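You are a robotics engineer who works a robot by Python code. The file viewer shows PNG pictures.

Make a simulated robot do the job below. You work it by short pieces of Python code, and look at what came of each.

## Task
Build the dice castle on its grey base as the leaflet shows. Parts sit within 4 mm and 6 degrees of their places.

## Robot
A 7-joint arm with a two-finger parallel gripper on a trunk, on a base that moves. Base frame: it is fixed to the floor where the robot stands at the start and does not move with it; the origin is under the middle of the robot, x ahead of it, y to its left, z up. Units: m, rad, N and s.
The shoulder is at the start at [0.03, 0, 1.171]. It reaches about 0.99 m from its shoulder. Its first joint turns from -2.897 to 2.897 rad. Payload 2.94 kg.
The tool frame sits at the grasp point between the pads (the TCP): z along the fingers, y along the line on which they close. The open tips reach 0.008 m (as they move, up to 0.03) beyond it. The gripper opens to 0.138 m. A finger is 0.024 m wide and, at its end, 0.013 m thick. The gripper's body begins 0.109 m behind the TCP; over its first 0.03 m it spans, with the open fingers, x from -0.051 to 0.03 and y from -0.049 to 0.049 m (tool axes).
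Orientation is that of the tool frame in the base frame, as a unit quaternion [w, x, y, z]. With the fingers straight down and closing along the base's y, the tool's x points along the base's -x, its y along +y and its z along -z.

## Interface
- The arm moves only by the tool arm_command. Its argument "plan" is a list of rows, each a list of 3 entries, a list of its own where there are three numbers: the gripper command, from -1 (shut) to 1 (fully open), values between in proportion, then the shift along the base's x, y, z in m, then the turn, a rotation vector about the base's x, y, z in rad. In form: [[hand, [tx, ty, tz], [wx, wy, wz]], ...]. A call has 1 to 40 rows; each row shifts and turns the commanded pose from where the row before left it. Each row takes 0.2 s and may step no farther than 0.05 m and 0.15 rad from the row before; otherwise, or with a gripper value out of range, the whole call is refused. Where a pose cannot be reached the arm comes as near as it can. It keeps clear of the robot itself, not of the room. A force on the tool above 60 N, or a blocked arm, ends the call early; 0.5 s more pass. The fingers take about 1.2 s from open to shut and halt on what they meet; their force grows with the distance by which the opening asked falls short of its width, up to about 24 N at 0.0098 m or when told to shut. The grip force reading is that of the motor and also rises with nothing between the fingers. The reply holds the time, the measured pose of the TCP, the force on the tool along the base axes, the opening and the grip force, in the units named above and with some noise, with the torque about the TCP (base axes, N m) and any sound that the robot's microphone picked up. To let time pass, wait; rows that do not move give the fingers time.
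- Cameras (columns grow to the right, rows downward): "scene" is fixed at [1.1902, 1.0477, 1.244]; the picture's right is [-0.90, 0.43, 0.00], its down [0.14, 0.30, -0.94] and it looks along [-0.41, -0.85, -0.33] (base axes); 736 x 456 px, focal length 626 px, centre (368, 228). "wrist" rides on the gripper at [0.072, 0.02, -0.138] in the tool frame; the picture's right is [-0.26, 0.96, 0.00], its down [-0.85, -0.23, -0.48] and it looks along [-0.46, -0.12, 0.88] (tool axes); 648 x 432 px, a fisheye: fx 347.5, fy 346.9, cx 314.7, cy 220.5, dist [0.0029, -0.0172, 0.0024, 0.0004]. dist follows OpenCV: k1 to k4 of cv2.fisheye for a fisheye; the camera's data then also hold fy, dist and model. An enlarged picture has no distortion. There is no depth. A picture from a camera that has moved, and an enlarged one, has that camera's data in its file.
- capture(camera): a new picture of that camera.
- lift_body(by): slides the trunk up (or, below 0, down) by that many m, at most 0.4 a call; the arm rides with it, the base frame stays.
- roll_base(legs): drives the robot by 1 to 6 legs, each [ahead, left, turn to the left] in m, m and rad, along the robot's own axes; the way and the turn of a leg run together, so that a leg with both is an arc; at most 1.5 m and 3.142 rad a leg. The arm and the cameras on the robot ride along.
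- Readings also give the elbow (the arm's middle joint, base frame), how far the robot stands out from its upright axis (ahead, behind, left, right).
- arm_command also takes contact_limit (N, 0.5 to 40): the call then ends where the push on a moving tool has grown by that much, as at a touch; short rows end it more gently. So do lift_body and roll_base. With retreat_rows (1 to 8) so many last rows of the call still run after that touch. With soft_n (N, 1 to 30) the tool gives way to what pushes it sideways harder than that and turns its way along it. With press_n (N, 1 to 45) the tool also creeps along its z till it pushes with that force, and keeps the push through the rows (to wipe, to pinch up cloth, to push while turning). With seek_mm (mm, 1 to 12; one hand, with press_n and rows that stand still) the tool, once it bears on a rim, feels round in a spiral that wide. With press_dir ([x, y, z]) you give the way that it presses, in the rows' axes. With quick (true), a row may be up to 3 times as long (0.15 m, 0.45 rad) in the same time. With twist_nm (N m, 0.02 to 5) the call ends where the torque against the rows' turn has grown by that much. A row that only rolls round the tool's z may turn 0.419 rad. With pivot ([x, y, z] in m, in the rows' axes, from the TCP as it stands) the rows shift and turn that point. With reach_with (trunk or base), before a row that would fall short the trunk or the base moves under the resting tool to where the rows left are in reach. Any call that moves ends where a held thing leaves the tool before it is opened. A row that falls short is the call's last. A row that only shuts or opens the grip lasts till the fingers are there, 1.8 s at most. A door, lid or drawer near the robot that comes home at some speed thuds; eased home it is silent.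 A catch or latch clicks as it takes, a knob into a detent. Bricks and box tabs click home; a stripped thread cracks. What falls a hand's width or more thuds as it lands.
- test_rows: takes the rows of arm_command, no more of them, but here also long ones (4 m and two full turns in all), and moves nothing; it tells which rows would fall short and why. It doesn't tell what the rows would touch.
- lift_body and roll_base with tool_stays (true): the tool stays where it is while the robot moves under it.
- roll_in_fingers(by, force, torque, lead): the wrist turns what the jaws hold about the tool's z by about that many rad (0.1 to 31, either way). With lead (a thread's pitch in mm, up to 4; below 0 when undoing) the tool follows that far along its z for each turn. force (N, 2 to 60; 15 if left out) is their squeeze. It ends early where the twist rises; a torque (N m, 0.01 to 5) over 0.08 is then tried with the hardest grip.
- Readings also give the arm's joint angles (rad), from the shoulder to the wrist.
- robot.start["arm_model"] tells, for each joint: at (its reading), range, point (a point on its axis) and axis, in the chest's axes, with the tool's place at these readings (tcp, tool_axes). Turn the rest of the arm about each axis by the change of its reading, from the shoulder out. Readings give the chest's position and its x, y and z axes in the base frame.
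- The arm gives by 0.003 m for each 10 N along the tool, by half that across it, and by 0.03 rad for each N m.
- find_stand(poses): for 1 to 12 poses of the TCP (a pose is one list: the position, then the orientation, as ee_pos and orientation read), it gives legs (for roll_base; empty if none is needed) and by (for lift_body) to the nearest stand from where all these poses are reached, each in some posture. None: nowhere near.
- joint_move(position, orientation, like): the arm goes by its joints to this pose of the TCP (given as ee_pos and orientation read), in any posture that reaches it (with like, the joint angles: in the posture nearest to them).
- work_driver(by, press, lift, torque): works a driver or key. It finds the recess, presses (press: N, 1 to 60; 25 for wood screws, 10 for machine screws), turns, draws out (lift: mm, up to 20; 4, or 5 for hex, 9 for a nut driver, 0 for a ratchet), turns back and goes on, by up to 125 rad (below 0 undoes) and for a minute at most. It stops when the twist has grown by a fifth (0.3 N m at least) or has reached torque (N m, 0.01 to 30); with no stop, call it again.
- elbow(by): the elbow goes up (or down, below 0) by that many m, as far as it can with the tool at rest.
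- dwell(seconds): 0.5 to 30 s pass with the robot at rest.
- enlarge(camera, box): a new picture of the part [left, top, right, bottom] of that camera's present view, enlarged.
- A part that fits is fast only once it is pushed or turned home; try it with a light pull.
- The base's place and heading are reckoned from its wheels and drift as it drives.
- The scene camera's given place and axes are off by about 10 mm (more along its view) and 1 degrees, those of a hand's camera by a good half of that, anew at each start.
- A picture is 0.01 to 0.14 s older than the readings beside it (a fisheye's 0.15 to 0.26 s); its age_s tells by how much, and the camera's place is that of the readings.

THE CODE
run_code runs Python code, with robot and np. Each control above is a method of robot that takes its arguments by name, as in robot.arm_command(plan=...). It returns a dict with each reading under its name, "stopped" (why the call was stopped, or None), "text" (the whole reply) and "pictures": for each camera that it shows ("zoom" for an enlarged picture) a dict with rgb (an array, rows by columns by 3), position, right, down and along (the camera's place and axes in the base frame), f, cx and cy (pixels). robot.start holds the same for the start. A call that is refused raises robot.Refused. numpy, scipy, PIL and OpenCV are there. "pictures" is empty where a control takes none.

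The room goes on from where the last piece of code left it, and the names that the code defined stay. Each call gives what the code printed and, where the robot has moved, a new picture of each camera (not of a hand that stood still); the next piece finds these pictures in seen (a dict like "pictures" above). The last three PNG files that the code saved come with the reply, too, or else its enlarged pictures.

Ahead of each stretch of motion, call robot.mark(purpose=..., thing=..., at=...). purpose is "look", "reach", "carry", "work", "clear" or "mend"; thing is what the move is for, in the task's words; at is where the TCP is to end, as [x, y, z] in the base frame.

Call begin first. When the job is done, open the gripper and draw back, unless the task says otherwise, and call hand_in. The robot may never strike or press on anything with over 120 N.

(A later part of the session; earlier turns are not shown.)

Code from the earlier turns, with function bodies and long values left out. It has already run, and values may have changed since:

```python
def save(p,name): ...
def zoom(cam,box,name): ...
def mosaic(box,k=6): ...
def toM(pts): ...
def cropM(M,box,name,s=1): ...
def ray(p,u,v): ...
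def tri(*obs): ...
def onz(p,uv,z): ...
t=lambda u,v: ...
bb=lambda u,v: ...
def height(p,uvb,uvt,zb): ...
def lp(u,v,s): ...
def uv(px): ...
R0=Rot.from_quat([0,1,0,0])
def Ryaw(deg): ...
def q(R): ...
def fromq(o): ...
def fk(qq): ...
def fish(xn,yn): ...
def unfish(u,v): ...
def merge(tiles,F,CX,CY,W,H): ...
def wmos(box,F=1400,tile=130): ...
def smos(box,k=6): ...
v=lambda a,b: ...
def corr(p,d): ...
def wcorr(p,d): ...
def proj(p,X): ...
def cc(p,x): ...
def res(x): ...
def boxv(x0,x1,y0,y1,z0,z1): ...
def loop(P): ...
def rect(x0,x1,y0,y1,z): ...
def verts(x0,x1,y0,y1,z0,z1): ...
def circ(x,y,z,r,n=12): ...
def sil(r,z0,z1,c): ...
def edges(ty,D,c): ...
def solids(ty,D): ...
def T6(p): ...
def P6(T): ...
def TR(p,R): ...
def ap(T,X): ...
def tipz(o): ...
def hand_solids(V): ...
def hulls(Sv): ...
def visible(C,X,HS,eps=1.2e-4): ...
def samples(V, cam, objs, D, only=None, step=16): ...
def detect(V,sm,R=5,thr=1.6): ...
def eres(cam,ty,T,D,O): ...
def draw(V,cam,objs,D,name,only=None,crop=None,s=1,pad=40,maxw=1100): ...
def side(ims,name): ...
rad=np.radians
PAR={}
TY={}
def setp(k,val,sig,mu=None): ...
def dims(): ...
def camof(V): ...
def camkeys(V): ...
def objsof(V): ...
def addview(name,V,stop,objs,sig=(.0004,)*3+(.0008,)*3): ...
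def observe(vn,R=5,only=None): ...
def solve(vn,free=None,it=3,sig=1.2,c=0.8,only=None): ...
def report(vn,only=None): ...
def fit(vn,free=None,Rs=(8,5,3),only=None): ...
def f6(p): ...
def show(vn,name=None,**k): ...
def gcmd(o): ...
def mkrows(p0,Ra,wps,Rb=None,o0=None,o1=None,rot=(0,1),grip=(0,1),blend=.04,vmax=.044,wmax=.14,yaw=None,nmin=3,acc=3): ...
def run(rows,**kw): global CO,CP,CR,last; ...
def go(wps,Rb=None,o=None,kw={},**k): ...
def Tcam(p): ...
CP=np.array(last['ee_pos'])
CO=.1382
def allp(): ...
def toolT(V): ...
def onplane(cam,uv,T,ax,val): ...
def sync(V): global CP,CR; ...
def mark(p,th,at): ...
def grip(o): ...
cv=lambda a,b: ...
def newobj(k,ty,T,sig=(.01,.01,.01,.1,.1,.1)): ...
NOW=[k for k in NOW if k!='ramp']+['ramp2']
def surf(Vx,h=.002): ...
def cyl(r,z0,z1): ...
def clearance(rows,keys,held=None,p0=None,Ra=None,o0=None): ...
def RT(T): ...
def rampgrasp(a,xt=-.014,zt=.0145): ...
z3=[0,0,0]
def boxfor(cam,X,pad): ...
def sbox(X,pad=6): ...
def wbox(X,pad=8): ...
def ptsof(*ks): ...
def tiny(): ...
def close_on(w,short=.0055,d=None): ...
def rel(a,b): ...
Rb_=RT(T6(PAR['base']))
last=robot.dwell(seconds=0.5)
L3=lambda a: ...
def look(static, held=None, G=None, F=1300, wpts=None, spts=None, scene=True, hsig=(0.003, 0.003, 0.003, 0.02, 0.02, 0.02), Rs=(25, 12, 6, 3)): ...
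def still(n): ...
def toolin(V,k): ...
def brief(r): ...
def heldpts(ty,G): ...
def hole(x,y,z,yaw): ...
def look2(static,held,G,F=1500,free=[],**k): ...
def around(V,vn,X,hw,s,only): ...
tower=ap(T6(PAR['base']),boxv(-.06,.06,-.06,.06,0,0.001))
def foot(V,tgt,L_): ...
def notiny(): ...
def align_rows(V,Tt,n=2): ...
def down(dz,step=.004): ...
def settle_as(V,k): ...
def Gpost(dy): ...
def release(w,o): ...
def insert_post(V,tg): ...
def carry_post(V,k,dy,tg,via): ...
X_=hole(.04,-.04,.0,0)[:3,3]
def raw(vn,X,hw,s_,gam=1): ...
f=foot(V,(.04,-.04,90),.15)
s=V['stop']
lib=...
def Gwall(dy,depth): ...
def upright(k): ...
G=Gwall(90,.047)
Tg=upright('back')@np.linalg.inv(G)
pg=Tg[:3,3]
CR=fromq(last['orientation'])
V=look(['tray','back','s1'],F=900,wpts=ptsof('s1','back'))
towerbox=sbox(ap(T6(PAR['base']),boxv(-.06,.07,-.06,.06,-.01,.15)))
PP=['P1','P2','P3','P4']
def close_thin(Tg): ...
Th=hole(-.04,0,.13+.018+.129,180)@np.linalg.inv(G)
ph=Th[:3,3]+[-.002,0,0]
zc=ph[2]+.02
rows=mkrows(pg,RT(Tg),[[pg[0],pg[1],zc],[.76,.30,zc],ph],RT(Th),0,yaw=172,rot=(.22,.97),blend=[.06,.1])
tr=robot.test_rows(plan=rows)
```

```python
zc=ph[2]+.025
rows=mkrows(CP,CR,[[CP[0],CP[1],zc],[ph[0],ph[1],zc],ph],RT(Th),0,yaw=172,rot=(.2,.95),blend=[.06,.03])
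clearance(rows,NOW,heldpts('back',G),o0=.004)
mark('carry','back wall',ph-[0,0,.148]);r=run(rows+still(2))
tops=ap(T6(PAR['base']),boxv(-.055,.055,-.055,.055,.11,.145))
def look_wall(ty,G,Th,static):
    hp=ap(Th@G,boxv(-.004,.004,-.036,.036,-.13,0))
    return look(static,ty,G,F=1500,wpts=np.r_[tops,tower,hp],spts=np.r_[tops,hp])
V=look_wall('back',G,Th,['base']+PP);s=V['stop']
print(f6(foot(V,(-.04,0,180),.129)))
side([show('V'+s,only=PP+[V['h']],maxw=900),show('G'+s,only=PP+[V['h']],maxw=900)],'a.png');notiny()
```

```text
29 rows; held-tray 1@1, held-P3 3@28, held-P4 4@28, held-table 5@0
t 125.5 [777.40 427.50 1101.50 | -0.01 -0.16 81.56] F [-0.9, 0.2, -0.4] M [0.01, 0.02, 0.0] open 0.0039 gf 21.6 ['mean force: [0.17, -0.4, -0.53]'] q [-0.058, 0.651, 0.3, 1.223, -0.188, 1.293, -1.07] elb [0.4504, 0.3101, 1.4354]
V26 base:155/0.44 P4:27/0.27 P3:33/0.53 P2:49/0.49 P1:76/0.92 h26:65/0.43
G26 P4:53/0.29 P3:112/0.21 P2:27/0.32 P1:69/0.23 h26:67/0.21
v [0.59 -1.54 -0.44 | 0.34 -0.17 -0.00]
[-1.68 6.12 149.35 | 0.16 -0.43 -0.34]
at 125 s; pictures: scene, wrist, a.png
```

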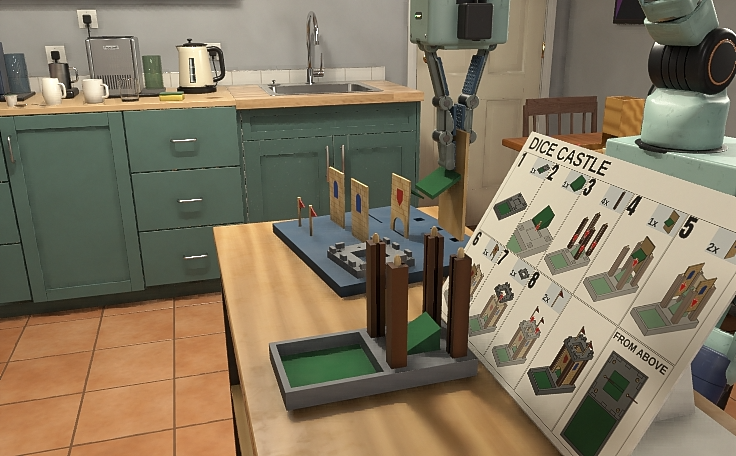

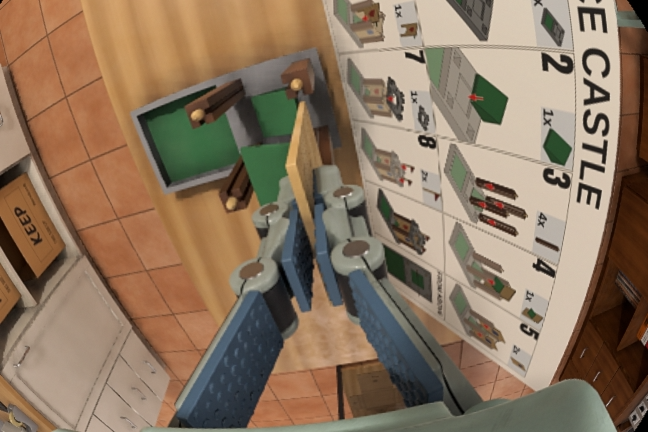

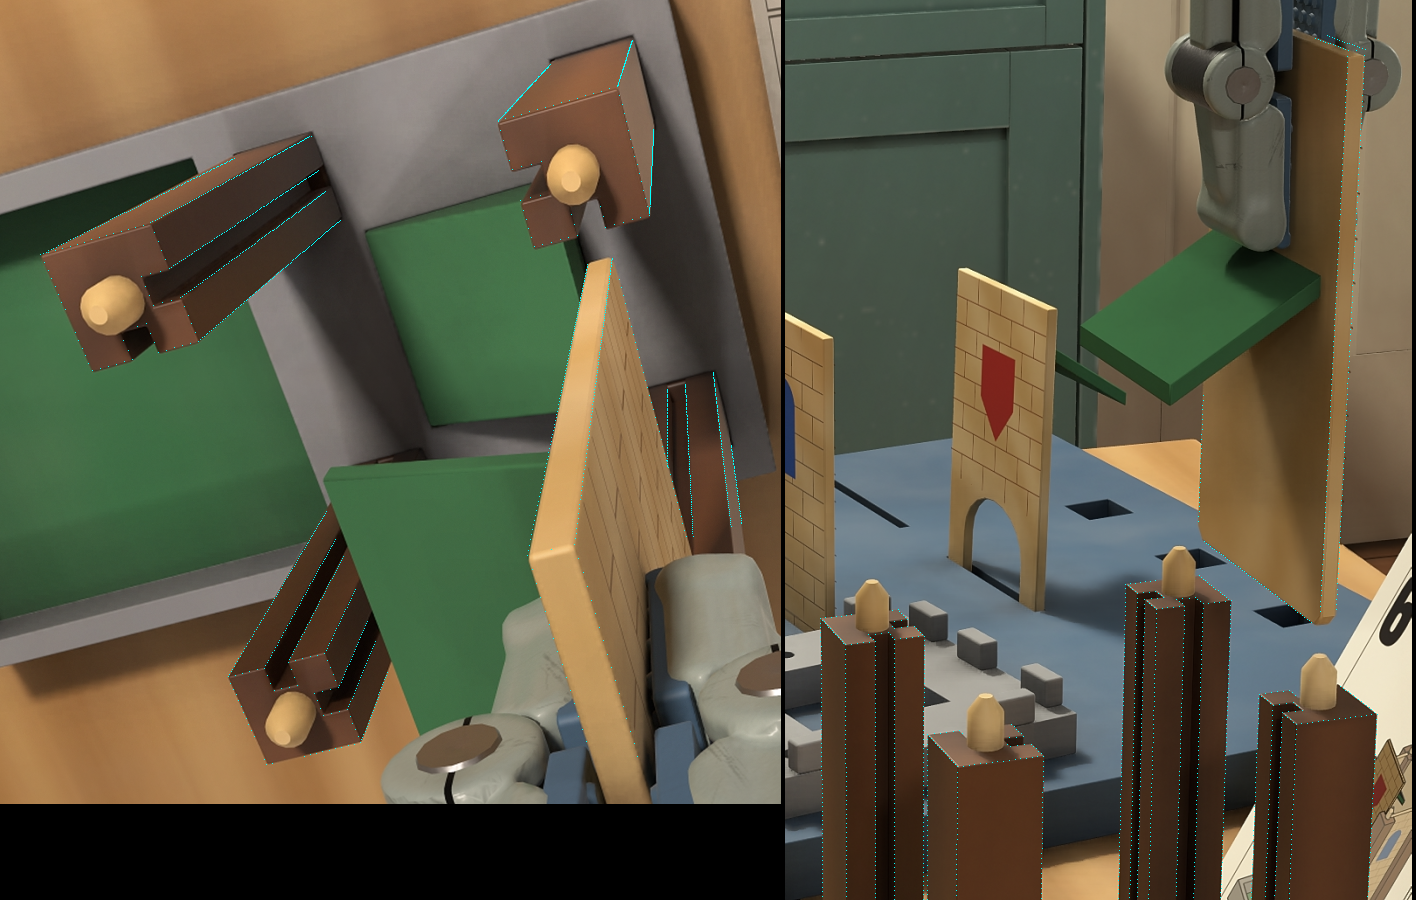

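```python
PAR['d:wh'][0]=.128;PAR[V['h']][2]-=.0015
vs=['V'+s,'G'+s,'GT']
sd=fit(vs,free=['v:'+s,V['h'],'d:wh','d:gw','d:gd']+PP,Rs=(6,4,3));report(vs,only=PP+['base',V['h']])
WH=PAR['d:wh'][0];print(WH,PAR['d:gw'],PAR['d:gd'],f6(foot(V,(-.04,0,180),WH)),f6(sd[V['h']]))
for k in PP: print(k,f6(rel('base',k)))
side([show('G'+s,only=[V['h']],maxw=900,s=1.3),around(V,'V'+s,hole(-.04,-.035,.135,0)[:3,3],(130,130),2.5,PP+[V['h']])],'a.png')
```

```text
V26 base:155/0.37 P4:25/0.10 P3:34/0.31 P2:50/0.17 P1:76/0.28 h26:64/0.38
G26 P4:53/0.18 P3:112/0.20 P2:27/0.32 P1:70/0.25 h26:67/0.19
GT base:92/0.16 P4:126/0.19 P3:156/0.20 P2:74/0.32 P1:122/0.24
0.1287974747447791 [0.0049] [0.005] [-1.44 6.57 148.51 | -0.12 -0.30 -0.34] [0.17 0.26 0.13 | 0.09 0.05 0.07]
P1 [40.11 -39.07 130.53 | -0.33 0.10 89.91]
P2 [40.15 40.67 130.45 | -0.13 0.02 179.92]
P3 [-39.74 -38.90 130.50 | -0.27 0.09 -0.14]
P4 [-39.81 40.61 130.23 | 0.09 -0.07 -89.78]
at 125 s; pictures: a.png
```

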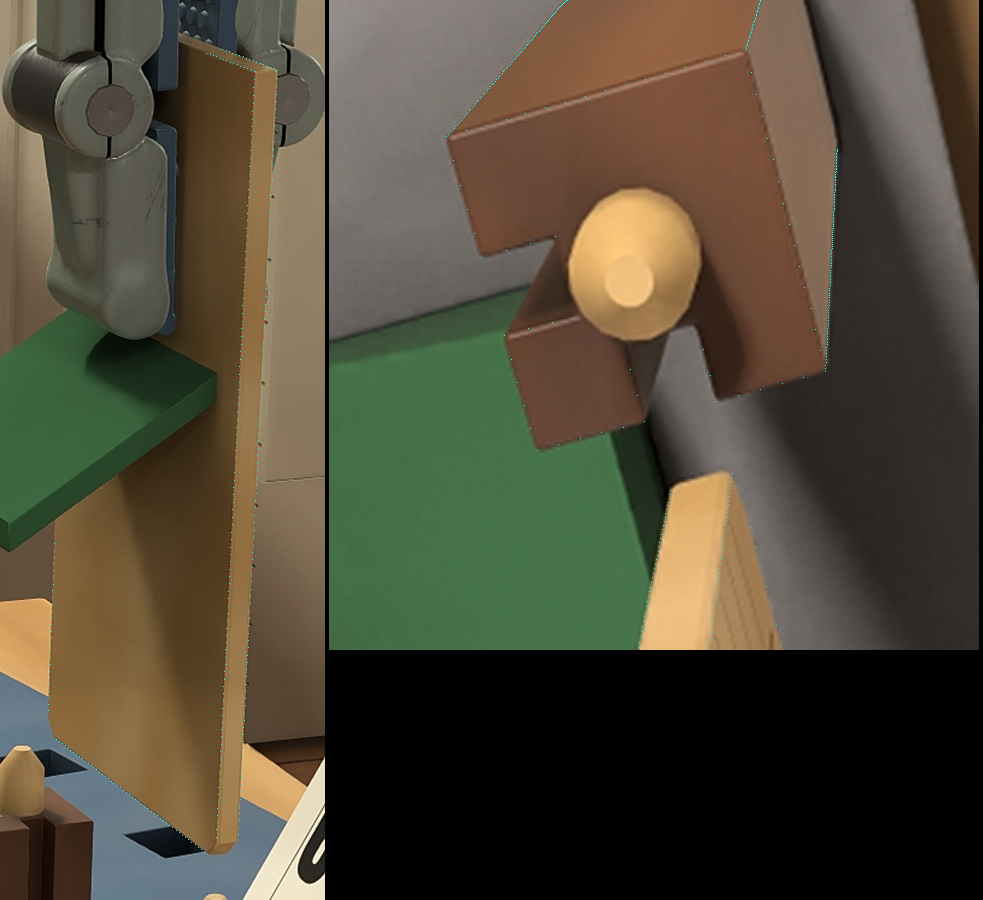

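```python
def wall_target(a,b,yaw,zb):
    A_,B_=rel('base',a),rel('base',b);c=(A_+B_)/2;d=B_-A_;y=np.degrees(np.arctan2(d[1],d[0]))+90;y=yaw+((y-yaw+90)%180-90)
    return hole(c[0],c[1],zb+WH,y),(c[0],c[1],y)
Tt,tg=wall_target('P3','P4',180,.145);print(tg)
G=np.linalg.inv(toolT(V))@T6(PAR[V['h']])
r=run(align_rows(V,Tt)+down(.0125,.0045)+still(2),contact_limit=4)
V=look_wall('back',G,TR(CP,CR),['base']+PP);s=V['stop'];print(f6(foot(V,tg,WH)))
side([around(V,'V'+s,hole(-.04,-.035,.13,0)[:3,3],(90,90),2.5,PP+[V['h']]),around(V,'G'+s,hole(-.04,0,.135,0)[:3,3],(130,110),2.5,PP+[V['h']])],'a.png');notiny()
```

```text
(np.float64(-0.03977725949748212), np.float64(0.0008569845422058409), np.float64(180.0532245249256))
cmd-true [-1.62 -6.87 0.31 | -0.12 0.18 -0.00]
align [1.35 -6.19 -3.51 | 0.16 0.28 0.39]
t 127.0 [780.60 418.50 1085.60 | 0.11 0.40 81.56] F [-0.4, -0.4, -0.4] M [0.01, 0.01, -0.02] open 0.0039 gf 21.9 ['mean force: [0.23, 0.06, -0.42]'] q [-0.044, 0.668, 0.298, 1.243, -0.188, 1.262, -1.084] elb [0.4588, 0.3097, 1.436]
V27 base:156/0.39 P4:14/0.14 P3:25/0.70 P2:45/0.32 P1:81/0.22 h27:60/0.36
G27 P4:53/0.14 P3:104/0.82 P2:27/0.29 P1:70/0.27 h27:61/0.18
v [1.11 -0.06 -0.37 | -0.27 0.22 0.08]
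[-0.48 -2.18 131.36 | -0.58 0.37 -0.36]
at 127 s; pictures: scene, wrist, a.png
```

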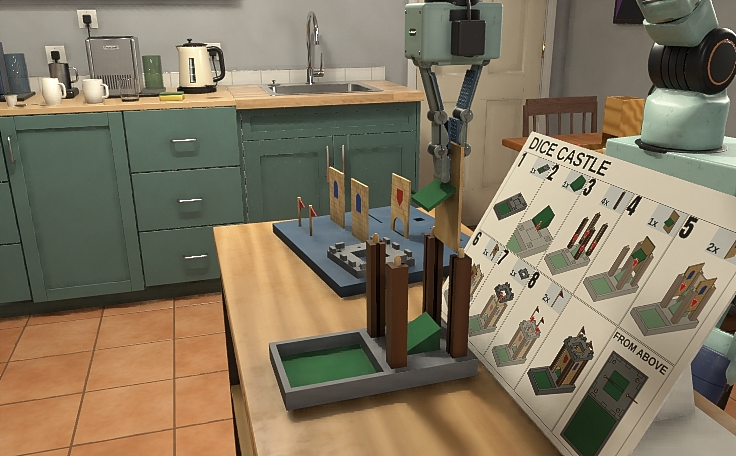

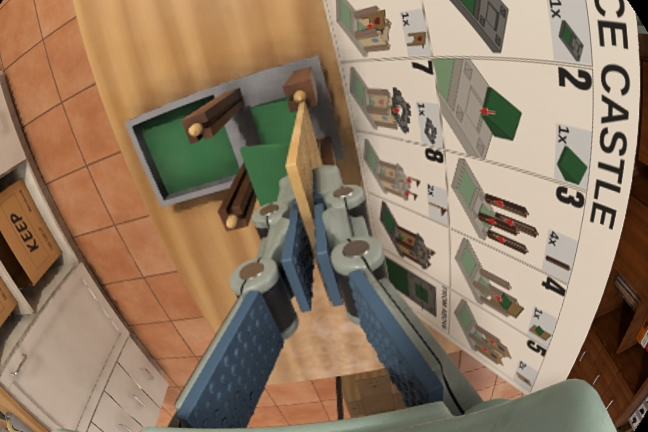

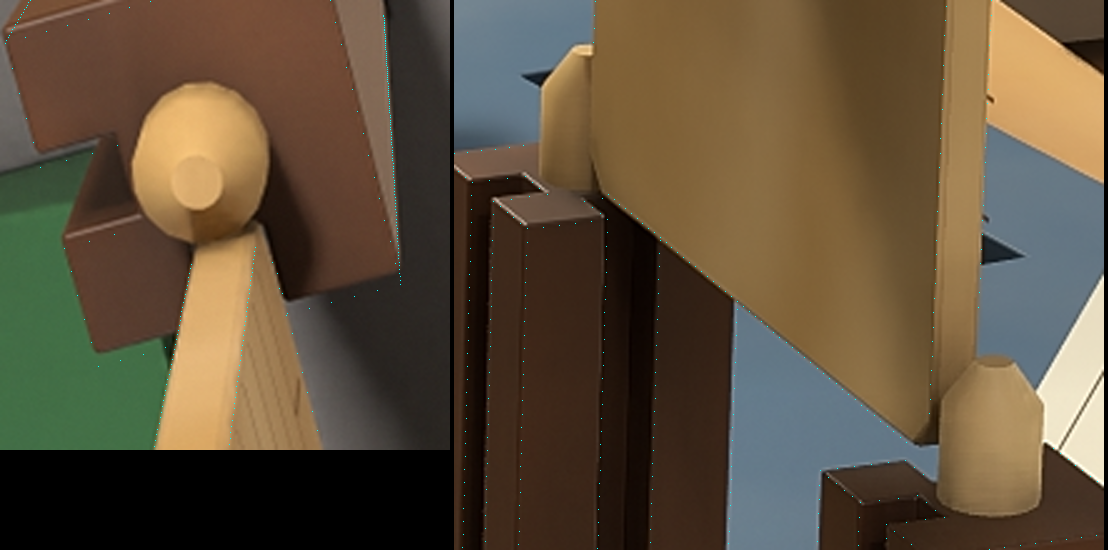

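```python
sync(V);G=np.linalg.inv(toolT(V))@T6(PAR[V['h']])
d=Rb_.apply([.00045,.002,0])
r=run([[gcmd(CO),L3(d),[0,0,rad(.3)]]]+down(.003,.0015)+down(.009,.003)+still(1),contact_limit=5)
V=look_wall('back',G,TR(CP,CR),['base','P1','P2']);s=V['stop'];fit(['V'+s,'G'+s],free=['P3','P4'],only=['P3','P4'],Rs=(10,6,3));print(f6(foot(V,tg,WH)))
for k in('P3','P4'): print(k,f6(rel('base',k)))
side([around(V,'V'+s,hole(-.04,-.035,.13,0)[:3,3],(90,90),2,PP+[V['h']]),around(V,'G'+s,hole(-.04,0,.13,0)[:3,3],(130,110),2,PP+[V['h']])],'a.png');notiny()
```

```text
cmd-true [0.03 1.31 1.14 | 0.45 -0.41 0.33]
t 128.6 [781.10 422.10 1072.70 | 0.27 0.39 82.13] F [-0.3, -1.1, 0.2] M [-0.05, 0.02, -0.01] open 0.0039 gf 21.4 [] q [-0.049, 0.682, 0.297, 1.255, -0.194, 1.237, -1.084] elb [0.4593, 0.3119, 1.4302]
V28 base:165/0.37 P2:63/0.31 P1:85/0.27 h28:59/0.31
G28 P2:27/0.30 P1:70/0.26 h28:55/0.17
v [1.39 -0.31 1.46 | -0.33 0.14 -0.05]
[0.12 1.05 119.58 | -0.58 0.38 0.11]
P3 [-39.75 -38.95 130.43 | -0.32 0.10 -0.11]
P4 [-40.00 40.62 130.03 | -0.07 -0.08 -89.92]
at 129 s; pictures: scene, wrist, a.png
```

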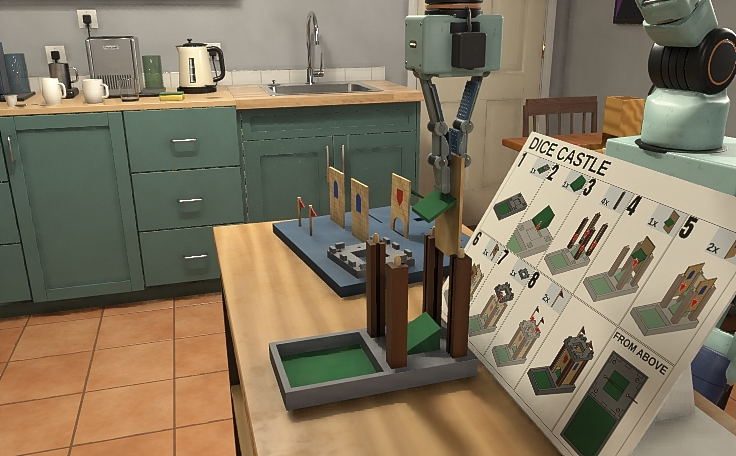

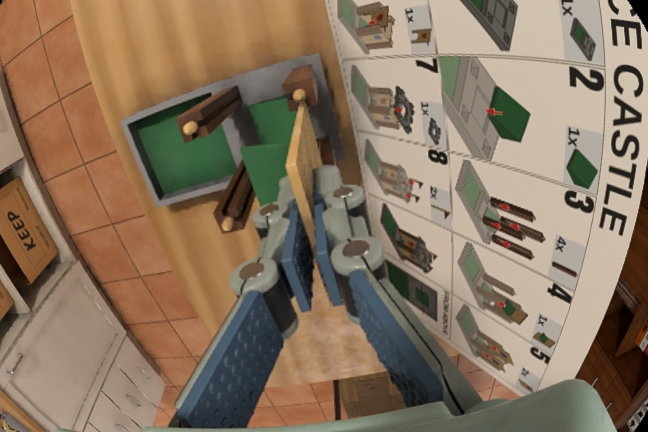

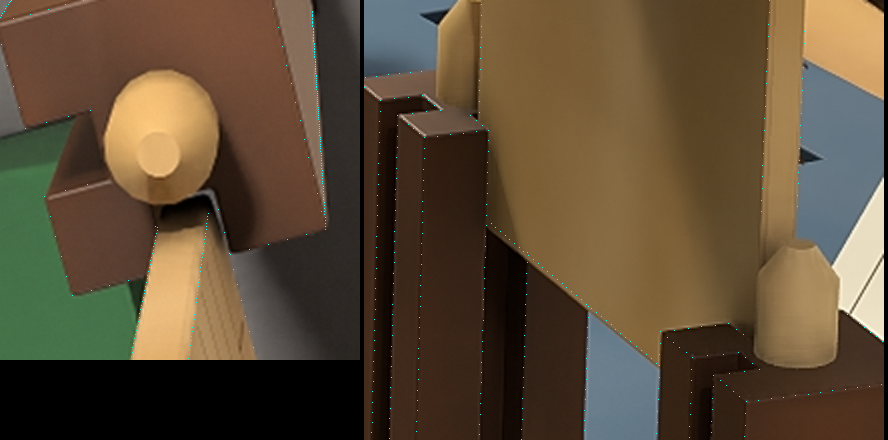

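```python
def slide_wall(V,ty,tg0,static):
    zb=foot(V,tg0,WH)[2];G=np.linalg.inv(toolT(V))@T6(PAR[V['h']]);z0=last['ee_pos'][2]
    r=run(align_rows(V,hole(tg0[0],tg0[1],zb-.04+WH,tg0[2]),4)+down(zb-.04+.006,.01),contact_limit=8);print('sank',z0-r['ee_pos'][2],'of',zb)
    hp=ap(TR(CP,CR)@G,boxv(-.004,.004,-.036,.036,-.13,0))
    V=look(static,ty,G,F=1100,wpts=np.r_[tops,tower,hp],spts=np.r_[tops,tower]);f=foot(V,tg0,WH);print(f6(f));return V,f
V,f=slide_wall(V,'back',(-.0399,.0004,180),['base','P1','P2']);s=V['stop']
show('G'+s,'a.png',only=PP+[V['h']],maxw=700);notiny()
```

```text
cmd-true [-0.11 -0.97 -1.79 | -0.03 0.04 -0.21]
align [-1.35 -2.47 -39.99 | 0.52 -0.46 -0.17]
t 134.3 [780.20 419.70 955.20 | 0.55 -0.28 82.13] F [0.2, -0.7, 0.8] M [-0.02, -0.03, -0.01] open 0.0039 gf 21.3 ["stopped in row 13: the force on the tool changed by as much as was asked; the commanded pose now lies on the row's line, as far along as the tool got"] q [-0.047, 0.805, 0.272, 1.4, -0.225, 0.962, -1.063] elb [0.4883, 0.3115, 1.3949]
sank 0.11749999999999994 of 0.11957591348887095
V29 base:176/0.47 P2:100/0.30 P1:142/0.36 h29:7/0.44
G29 base:88/0.22 P2:74/0.30 P1:122/0.23 h29:5/0.14
v [1.13 -0.60 -0.52 | -0.32 0.31 -0.06]
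[0.14 0.78 1.05 | 0.35 0.08 0.49]
at 134 s; pictures: scene, wrist, a.png
```

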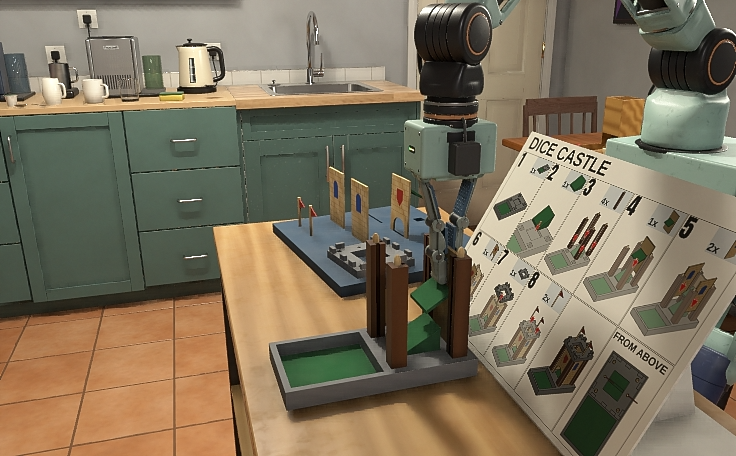

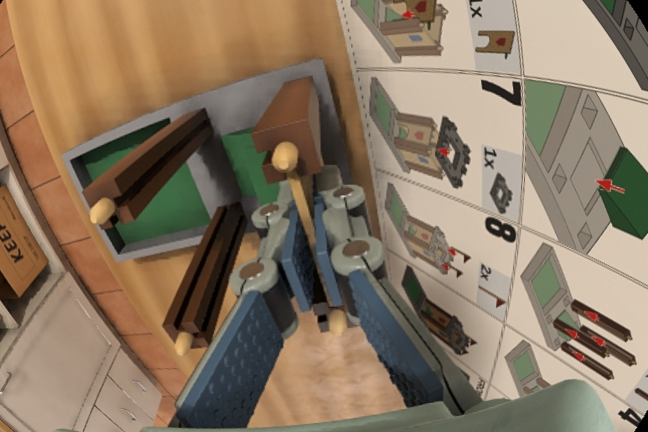

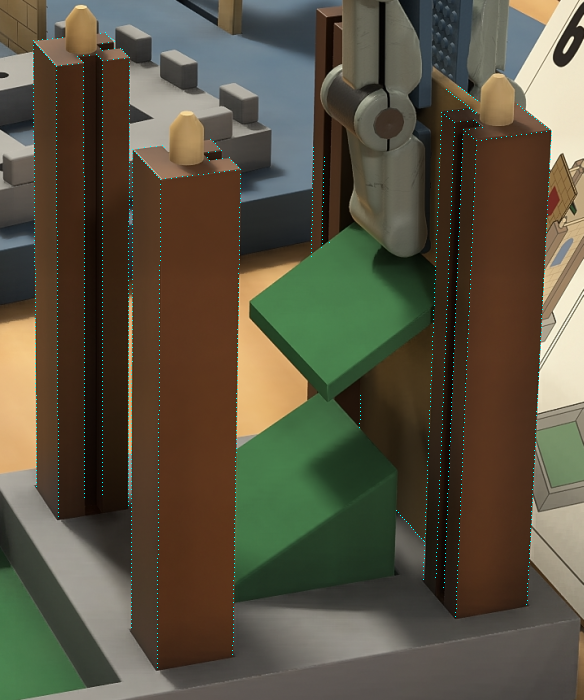

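```python
newobj('BACK','back',hole(-.0399,.0004,WH,180),(.001,.001,.001,.01,.01,.01));NOW.append('BACK');sync(V)
G=Gwall(-90,.055);Tg=upright('s2')@np.linalg.inv(G);pg=Tg[:3,3];print(f6(P6(Tg@TR([0,0,0],R0))))
rows=mkrows(CP,CR,[CP+[0,0,.11],[pg[0],pg[1],1.05],pg],RT(Tg),.028,.036,rot=(.25,.75),grip=(.3,.5),blend=[.035,.045])
clearance(rows,NOW,o0=.028);tr=robot.test_rows(plan=rows);print(tr['text'])
mark('clear','back wall',CP);r=run([[gcmd(.028),z3,z3]])
mark('reach','side wall',pg);r=run(rows+[[gcmd(.036),z3,z3]])
V=look(['tray','gate','s2','crown'],F=900,wpts=ptsof('s2','gate','crown'))
print(f6(toolin(V,'s2')),Tg[:3,3]-toolT(V)[:3,3])
```

```text
cmd-true [0.02 -0.90 -0.19 | 0.12 -0.13 0.03]
[707.97 11.99 925.42 | 0.00 0.00 89.75]
18 rows; finger-BACK 11@0, finger-s2 16@17, finger-P3 17@0, finger-P4 19@0, finger-P1 36@0, finger-P2 38@1
every row is in reach
t 135.1 [778.70 420.20 955.30 | 0.55 -0.28 82.13] F [-0.1, 0.4, 0.2] M [-0.02, -0.03, 0.03] open 0.028 gf 0.1 ['mean force: [0.19, 0.02, 0.53]'] q [-0.047, 0.803, 0.272, 1.403, -0.225, 0.958, -1.065] elb [0.4864, 0.3082, 1.3983]
t 139.2 [706.40 9.90 924.50 | 0.49 -0.00 89.51] F [-0.5, 1.7, -0.7] M [-0.01, -0.02, 0.0] open 0.0366 gf 0.1 [] q [0.654, 0.813, 0.216, 1.473, -0.197, 0.881, -1.937] elb [0.4401, 0.1208, 1.3931]
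V30 tray:18/0.25 crown:81/0.11 gate:109/0.50 s2:89/0.46
v [-0.93 -3.16 -0.55 | -0.02 0.12 -0.11]
[-2.10 -1.19 -26.75 | 0.39 0.22 89.83] [ 0.002   0.0015 -0.0002]
at 139 s; pictures: scene, wrist, t.png
```

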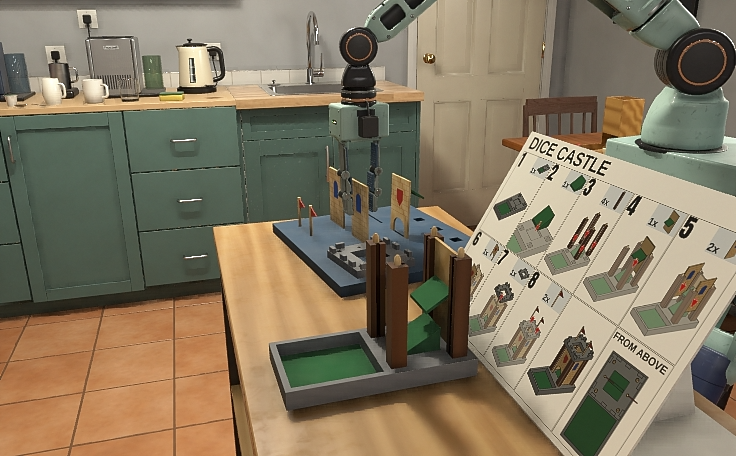

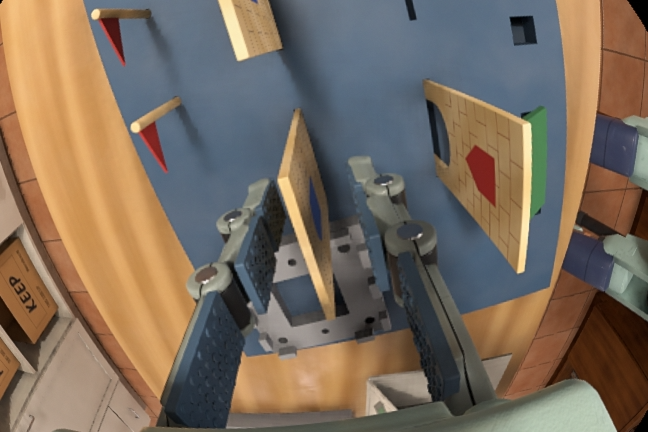

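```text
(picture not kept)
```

```python
def carry_wall(V,k,Tg,G,tg,bias=(0,0,0)):
    sync(V);ty=TY[k];pg=Tg[:3,3]
    Th=hole(tg[0],tg[1],.148+WH,tg[2])@np.linalg.inv(G);ph=Th[:3,3]+bias;zc=ph[2]+.025;u=(ph-pg)*[1,1,0];u/=np.linalg.norm(u)
    rows=mkrows(pg,RT(Tg),[pg+[0,0,.09],np.r_[(ph-.12*u)[:2],zc],[ph[0],ph[1],zc],ph],RT(Th),0,rot=(.18,.92),blend=[.05,.06,.03])
    NOW.remove(k);clearance(rows,NOW,heldpts(ty,G),p0=pg,Ra=RT(Tg),o0=.004);tr=robot.test_rows(plan=rows)
    if 'every row' not in tr['text']: print(tr['text']);return V
    r=close_thin(Tg)
    if not(.002<r['opening']<.007): return V
    mark('carry',{'side':'side wall','gate':'gate wall'}[ty],ph-[0,0,.148]);r=run(rows+still(2))
    if r['stopped']: return V
    V=look_wall(ty,G,Th,['base']+PP);s=V['stop'];vs=['V'+s,'G'+s]
    fit(vs,free=['v:'+s,V['h']]+PP,Rs=(8,4,3),only=['base',V['h']]+PP);report(vs,only=['base',V['h']]+PP)
    for k in PP: print(k,f6(rel('base',k)))
    side([show('V'+s,only=PP+[V['h']],maxw=700),show('G'+s,only=PP+[V['h']],maxw=700)],'a.png');notiny();return V
V=carry_wall(V,'s2',Tg,G,(0,-.04,-90),(-.002,0,0))
Tt,tg=wall_target('P3','P1',-90,.145);print(tg,f6(foot(V,tg,WH)))
```

```text
cmd-true [1.96 1.54 -0.24 | -0.43 -0.13 0.32]
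19 rows; held-tray 0@0, held-P3 4@18, held-P1 5@18, held-table 6@0, held-crown 15@2, held-BACK 20@18
t 140.6 [709.20 11.50 924.90 | -0.16 -0.16 90.00] F [0.0, 0.2, 0.3] M [0.0, 0.03, 0.0] open 0.0042 gf 21.8 [] q [0.648, 0.812, 0.215, 1.477, -0.204, 0.871, -1.934] elb [0.4375, 0.1239, 1.3952]
t 145.0 [812.60 374.80 1095.90 | 0.37 0.32 -8.38] F [0.8, 0.1, -0.7] M [-0.04, 0.0, 0.02] open 0.0042 gf 21.8 ['mean force: [0.56, 0.56, -0.3]'] q [-0.15, 0.721, -0.019, 1.096, 0.017, 1.326, 0.278] elb [0.4664, 0.327, 1.4209]
V31 base:120/0.31 P4:54/1.25 P3:35/0.69 P2:108/0.44 P1:27/0.44 h31:61/0.40
G31 P4:53/0.21 P3:69/0.93 P2:27/0.31 P1:70/0.21 h31:99/0.61
v [0.82 -0.33 -0.46 | -0.09 0.12 -0.01]
V31 base:118/0.31 P4:54/0.19 P3:35/0.38 P2:107/0.18 P1:30/0.34 h31:59/0.74
G31 P4:52/0.20 P3:69/0.14 P2:27/0.37 P1:70/0.11 h31:101/0.41
P1 [39.85 -39.90 130.17 | 0.06 -0.01 90.04]
P2 [39.78 40.13 130.11 | 0.01 -0.22 -179.62]
P3 [-39.94 -39.85 130.14 | 0.10 -0.09 -0.42]
P4 [-40.31 40.26 130.07 | -0.10 -0.09 -90.49]
(np.float64(-4.908319572083375e-05), np.float64(-0.039872173696118896), np.float64(-90.03741168447641)) [0.10 -1.26 149.57 | 0.17 0.01 0.02]
at 145 s; pictures: scene, wrist, a.png
```

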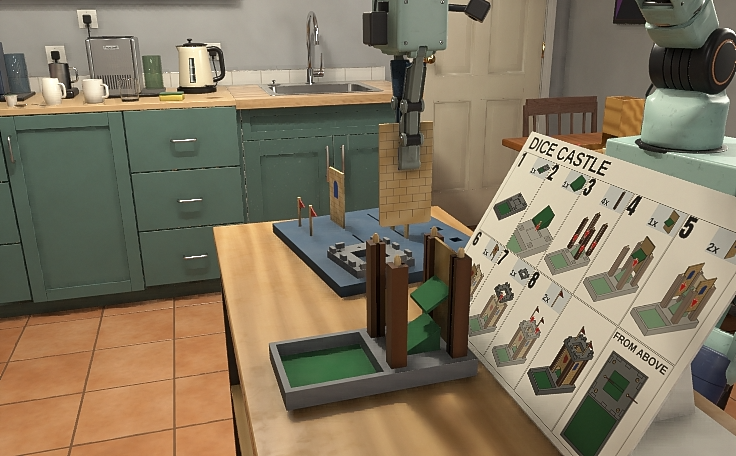

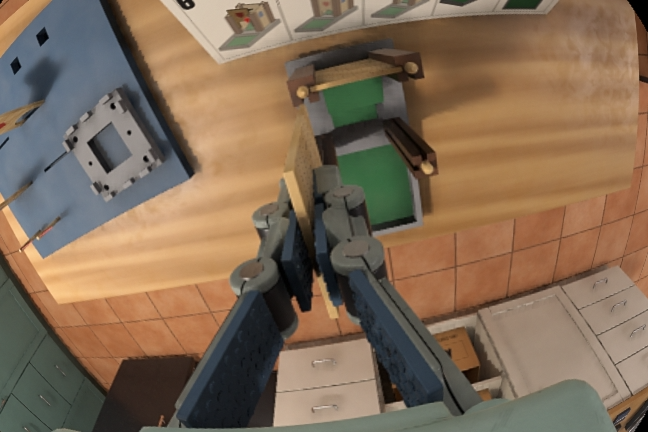

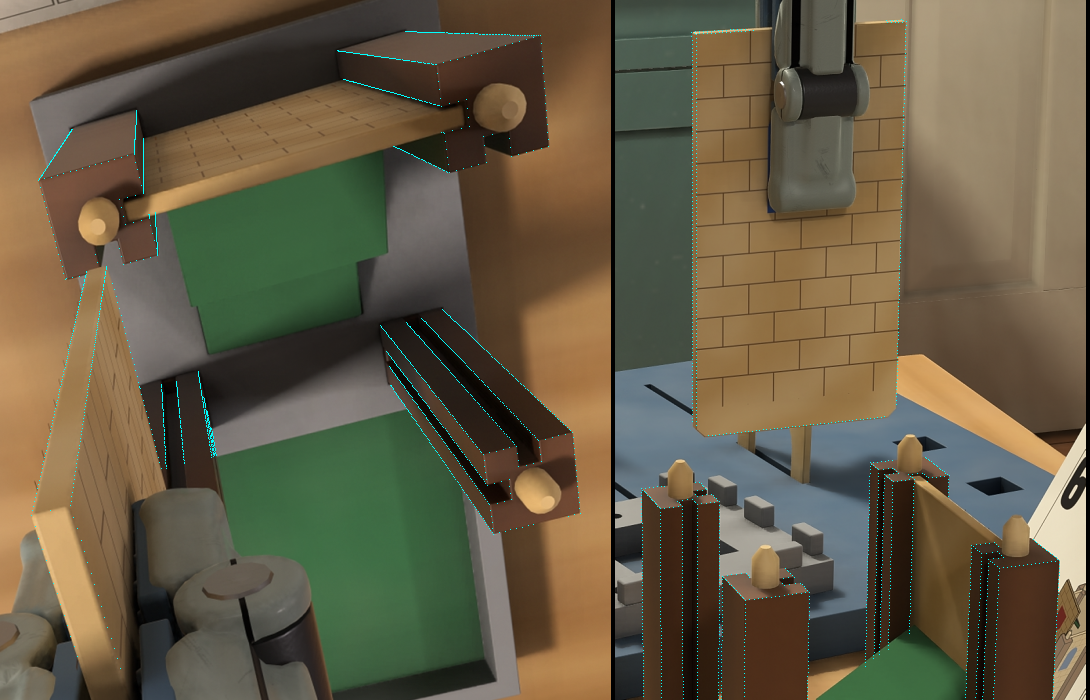

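```python
def start_wall(V,ty,tg,pair,static):
    f=foot(V,tg,WH);sync(V);G=np.linalg.inv(toolT(V))@T6(PAR[V['h']]);dz=f[2]-.132
    d=Rb_.apply([-f[0],-f[1],-min(.004,max(0,dz))]);rows=[[gcmd(CO),L3(d/2),[0,0,float(-f[5]/2)]]]*2;dz+=d[2]
    if dz>.001: rows+=down(dz,.005)
    r=run(rows+down(.004,.002)+down(.008,.004)+still(1),contact_limit=5)
    V=look_wall(ty,G,TR(CP,CR),static);s=V['stop'];fit(['V'+s,'G'+s],free=pair,only=pair,Rs=(10,6,3));f=foot(V,tg,WH);print(f6(f))
    for k in pair: print(k,f6(rel('base',k)))
    side([around(V,'V'+s,PAR[pair[0]][:3],(100,100),2,PP+[V['h']]),around(V,'G'+s,hole(tg[0],tg[1],.13,0)[:3,3],(240,110),1.8,PP+[V['h']])],'a.png');notiny();return V,f
V,f=start_wall(V,'side',tg,['P3','P1'],['base','P2','P4'])
```

```text
cmd-true [-2.08 2.19 -0.42 | -0.21 -0.09 -0.16]
t 147.2 [812.80 376.00 1077.70 | 0.02 0.34 -8.26] F [-0.4, 0.5, 0.3] M [-0.04, 0.03, 0.0] open 0.0042 gf 21.6 ["stopped in row 9: the force on the tool changed by as much as was asked; the commanded pose now lies on the row's line, as far along as the tool got"] q [-0.157, 0.735, -0.023, 1.124, 0.012, 1.286, 0.283] elb [0.4699, 0.3289, 1.4136]
V32 base:116/0.30 P4:58/0.24 P2:119/0.12 h32:64/0.38
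G32 P4:52/0.24 P2:27/0.40 h32:99/0.22
v [0.20 -0.64 -1.74 | -0.00 -0.06 0.02]
[0.38 -1.24 130.85 | -0.37 -0.04 0.06]
P3 [-40.23 -39.83 130.21 | 0.13 -0.21 -0.34]
P1 [39.90 -39.84 130.17 | 0.06 -0.00 89.99]
at 147 s; pictures: scene, wrist, a.png
```

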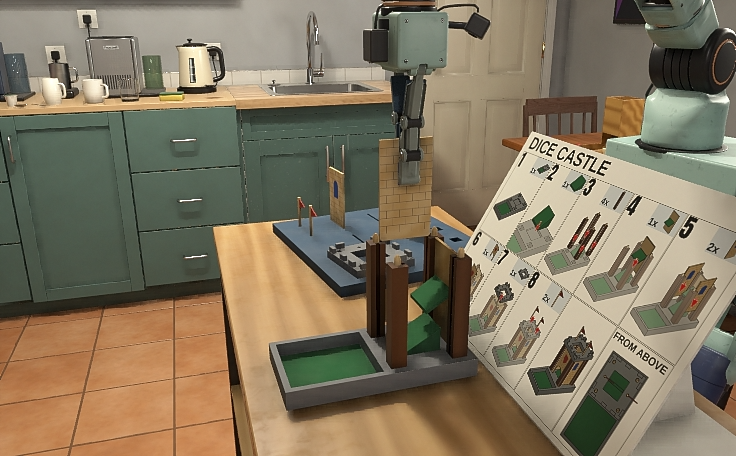

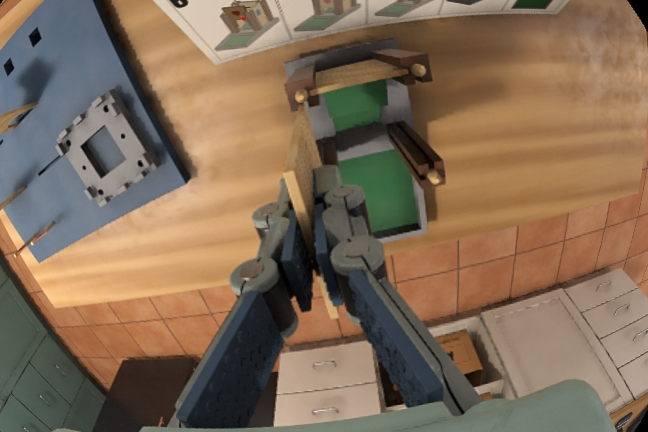

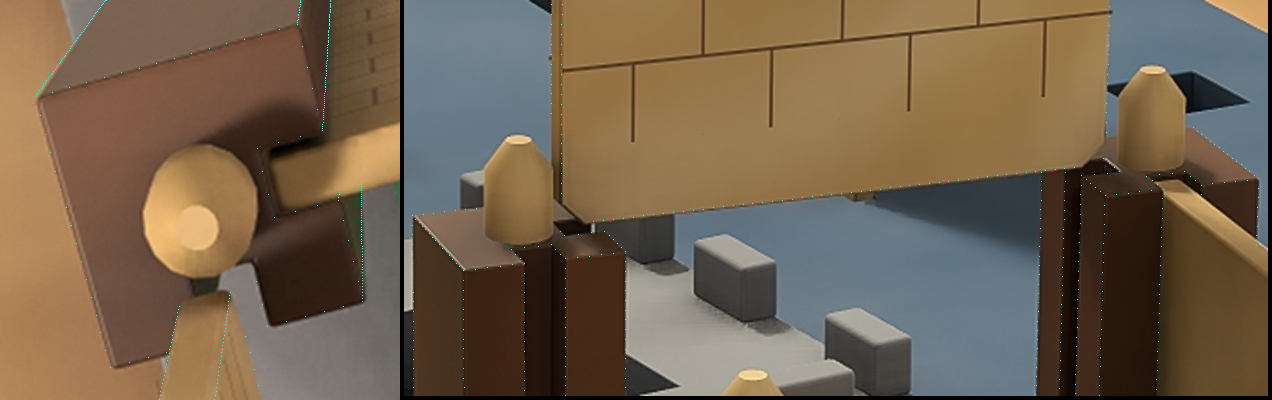

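```python
V,f=start_wall(V,'side',tg,['P3','P1'],['base','P2','P4'])
if f[2]<.126:
    V,f=slide_wall(V,'side',(0,-.0399,-90),['base','P2','P4']);s=V['stop']
    show('G'+s,'a.png',only=PP+[V['h']],maxw=600);notiny()
```

```text
cmd-true [-1.23 1.93 1.39 | 0.24 0.22 -0.05]
t 148.8 [812.50 378.80 1063.50 | 0.02 0.34 -8.26] F [0.2, 0.8, 0.1] M [-0.01, -0.04, 0.0] open 0.0042 gf 21.1 [] q [-0.159, 0.744, -0.021, 1.145, 0.012, 1.257, 0.286] elb [0.4745, 0.3295, 1.4119]
V33 base:102/0.45 P4:63/0.25 P2:127/0.14 h33:56/0.79
G33 P4:52/0.27 P2:27/0.40 h33:91/0.64
v [1.06 -2.30 -0.81 | 0.07 -0.07 -0.05]
[-0.91 -0.15 118.13 | -0.19 0.30 -0.66]
P3 [-40.10 -39.79 130.06 | 0.04 -0.20 -0.53]
P1 [39.87 -39.90 130.15 | 0.08 -0.02 89.99]
cmd-true [0.10 0.15 -0.06 | -0.01 0.03 -0.03]
align [0.40 -0.27 -39.99 | 0.15 -0.32 0.70]
t 154.5 [813.70 376.10 946.50 | 0.08 -0.46 -7.80] F [0.3, 0.6, 0.5] M [-0.02, 0.03, -0.03] open 0.0042 gf 21.9 ["stopped in row 13: the force on the tool changed by as much as was asked; the commanded pose now lies on the row's line, as far along as the tool got"] q [-0.154, 0.866, -0.017, 1.276, 0.016, 0.993, 0.272] elb [0.5019, 0.3348, 1.3779]
sank 0.11699999999999988 of 0.11812974407885735
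V34 base:76/0.46 P4:111/0.44 P2:187/0.15 h34:8/0.61
G34 base:88/0.26 P4:125/0.39 P2:74/0.60 h34:4/0.27
v [-0.44 -1.45 -1.55 | 0.01 0.04 0.13]
[0.94 0.37 0.57 | 0.37 -0.42 0.02]
at 155 s; pictures: scene, wrist, a.png
```

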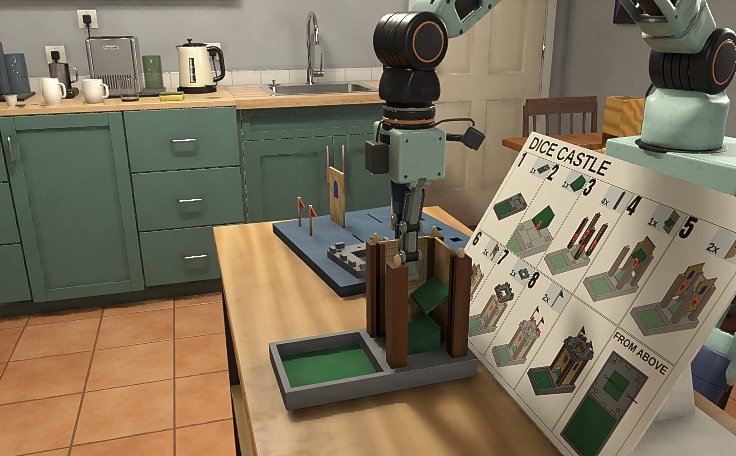

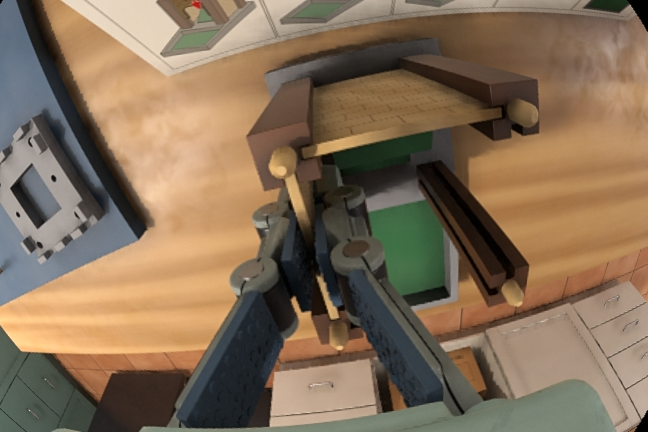

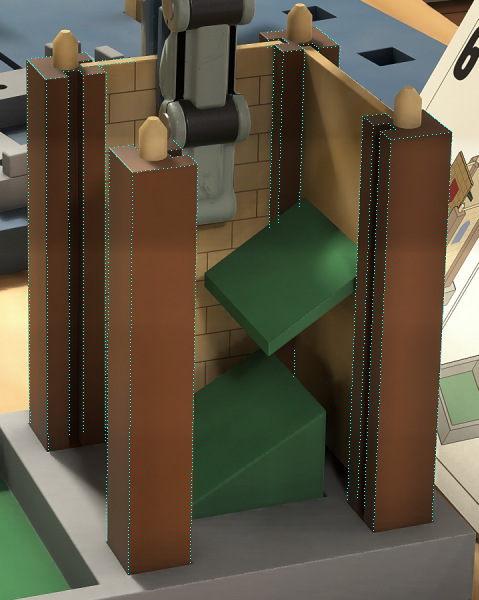

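```python
newobj('S2','side',hole(0,-.0399,WH,-90),(.001,.001,.001,.01,.01,.01));NOW.append('S2');sync(V)
G=Gwall(90,.055);Tg=upright('s1')@np.linalg.inv(G);pg=Tg[:3,3]+[.002,.001,0]
rows=mkrows(CP,CR,[CP+[0,0,.12],[pg[0],pg[1],1.05],pg],RT(Tg),.028,.036,rot=(.2,.8),grip=(.3,.5),blend=[.035,.045])
clearance(rows,NOW,o0=.028)
mark('clear','side wall',CP);r=run([[gcmd(.028),z3,z3]])
mark('reach','side wall',pg);r=run(rows+[[gcmd(.036),z3,z3]])
V=look(['tray','gate','s1'],F=900,wpts=ptsof('s1','gate','f1','f2'))
e=Tg[:3,3]-toolT(V)[:3,3];print(f6(toolin(V,'s1')),e)
if np.abs(e).max()<.006 and len(V['obs'].get('s1',{'w':[]})['w'])>40:
    V=carry_wall(V,'s1',Tg,G,(0,.04,90),(-.002,-.001,0))
    Tt,tg=wall_target('P4','P2',90,.145);print(tg,f6(foot(V,tg,WH)))
```

```text
cmd-true [-0.45 1.55 0.25 | 0.03 -0.04 -0.10]
21 rows; finger-BACK 10@0, finger-S2 11@0, finger-s1 14@20, finger-P1 17@2, finger-P3 19@0, finger-P2 38@0, finger-f1 38@19, finger-P4 38@1
t 155.3 [813.70 376.00 946.40 | 0.08 -0.46 -7.80] F [0.2, -0.9, -0.4] M [-0.03, 0.01, 0.03] open 0.0279 gf 0.0 ['mean force: [-0.04, -0.41, 0.3]'] q [-0.154, 0.866, -0.017, 1.276, 0.016, 0.993, 0.272] elb [0.5019, 0.3348, 1.3779]
t 159.9 [707.80 -95.00 925.20 | 0.41 0.08 -90.16] F [-0.3, -0.1, 0.1] M [0.0, 0.02, 0.02] open 0.0363 gf 0.0 [] q [0.476, 0.984, -0.337, 1.157, 0.325, 1.056, 0.74] elb [0.4876, 0.1338, 1.342]
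V35 tray:25/0.46 gate:112/0.65 s1:85/0.24
v [0.45 -1.81 2.04 | 0.02 -0.05 -0.00]
[-0.77 -0.11 -24.10 | 0.43 0.21 -89.73] [ 0.0012 -0.0003 -0.0029]
cmd-true [3.16 0.66 -2.90 | -0.35 -0.16 -0.16]
19 rows; held-tray 0@0, held-P4 4@18, held-P2 5@18, held-table 6@0, held-BACK 19@18, held-P3 29@14, held-P1 30@15
t 161.4 [710.50 -95.20 924.20 | -0.16 -0.16 -90.16] F [-0.3, 0.2, -0.2] M [-0.02, 0.07, 0.02] open 0.0041 gf 21.6 [] q [0.473, 0.984, -0.337, 1.166, 0.325, 1.038, 0.742] elb [0.488, 0.1332, 1.3455]
t 165.7 [824.80 458.30 1091.20 | 0.09 -0.35 -8.60] F [0.3, -0.1, -0.5] M [-0.01, 0.01, -0.04] open 0.0041 gf 21.2 ['mean force: [-0.21, -0.03, -0.09]'] q [-0.269, 0.822, -0.007, 0.925, 0.007, 1.388, 0.414] elb [0.4863, 0.3628, 1.3934]
V36 base:72/0.60 P4:35/0.44 P3:62/1.10 P2:21/1.53 P1:77/0.43 h36:64/0.28
G36 P4:52/0.29 P3:22/0.29 P2:27/0.45 P1:70/0.93 h36:102/0.28
v [-0.32 -0.62 -1.06 | -0.09 -0.06 -0.14]
V36 base:72/0.49 P4:35/0.36 P3:59/0.25 P2:20/0.17 P1:79/0.18 h36:65/0.28
G36 P4:52/0.19 P3:22/0.30 P2:27/0.22 P1:70/0.22 h36:102/0.25
P1 [40.08 -39.96 130.13 | 0.07 -0.01 89.93]
P2 [39.86 39.80 130.07 | 0.04 0.03 -179.72]
P3 [-39.94 -40.25 130.18 | 0.25 0.07 -0.28]
P4 [-40.32 40.07 130.06 | 0.07 -0.08 -90.48]
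(np.float64(-0.00023093160588105732), np.float64(0.03993514072741966), np.float64(89.80484863278281)) [0.36 1.29 146.16 | -0.10 -0.10 0.00]
at 166 s; pictures: scene, wrist, a.png
```

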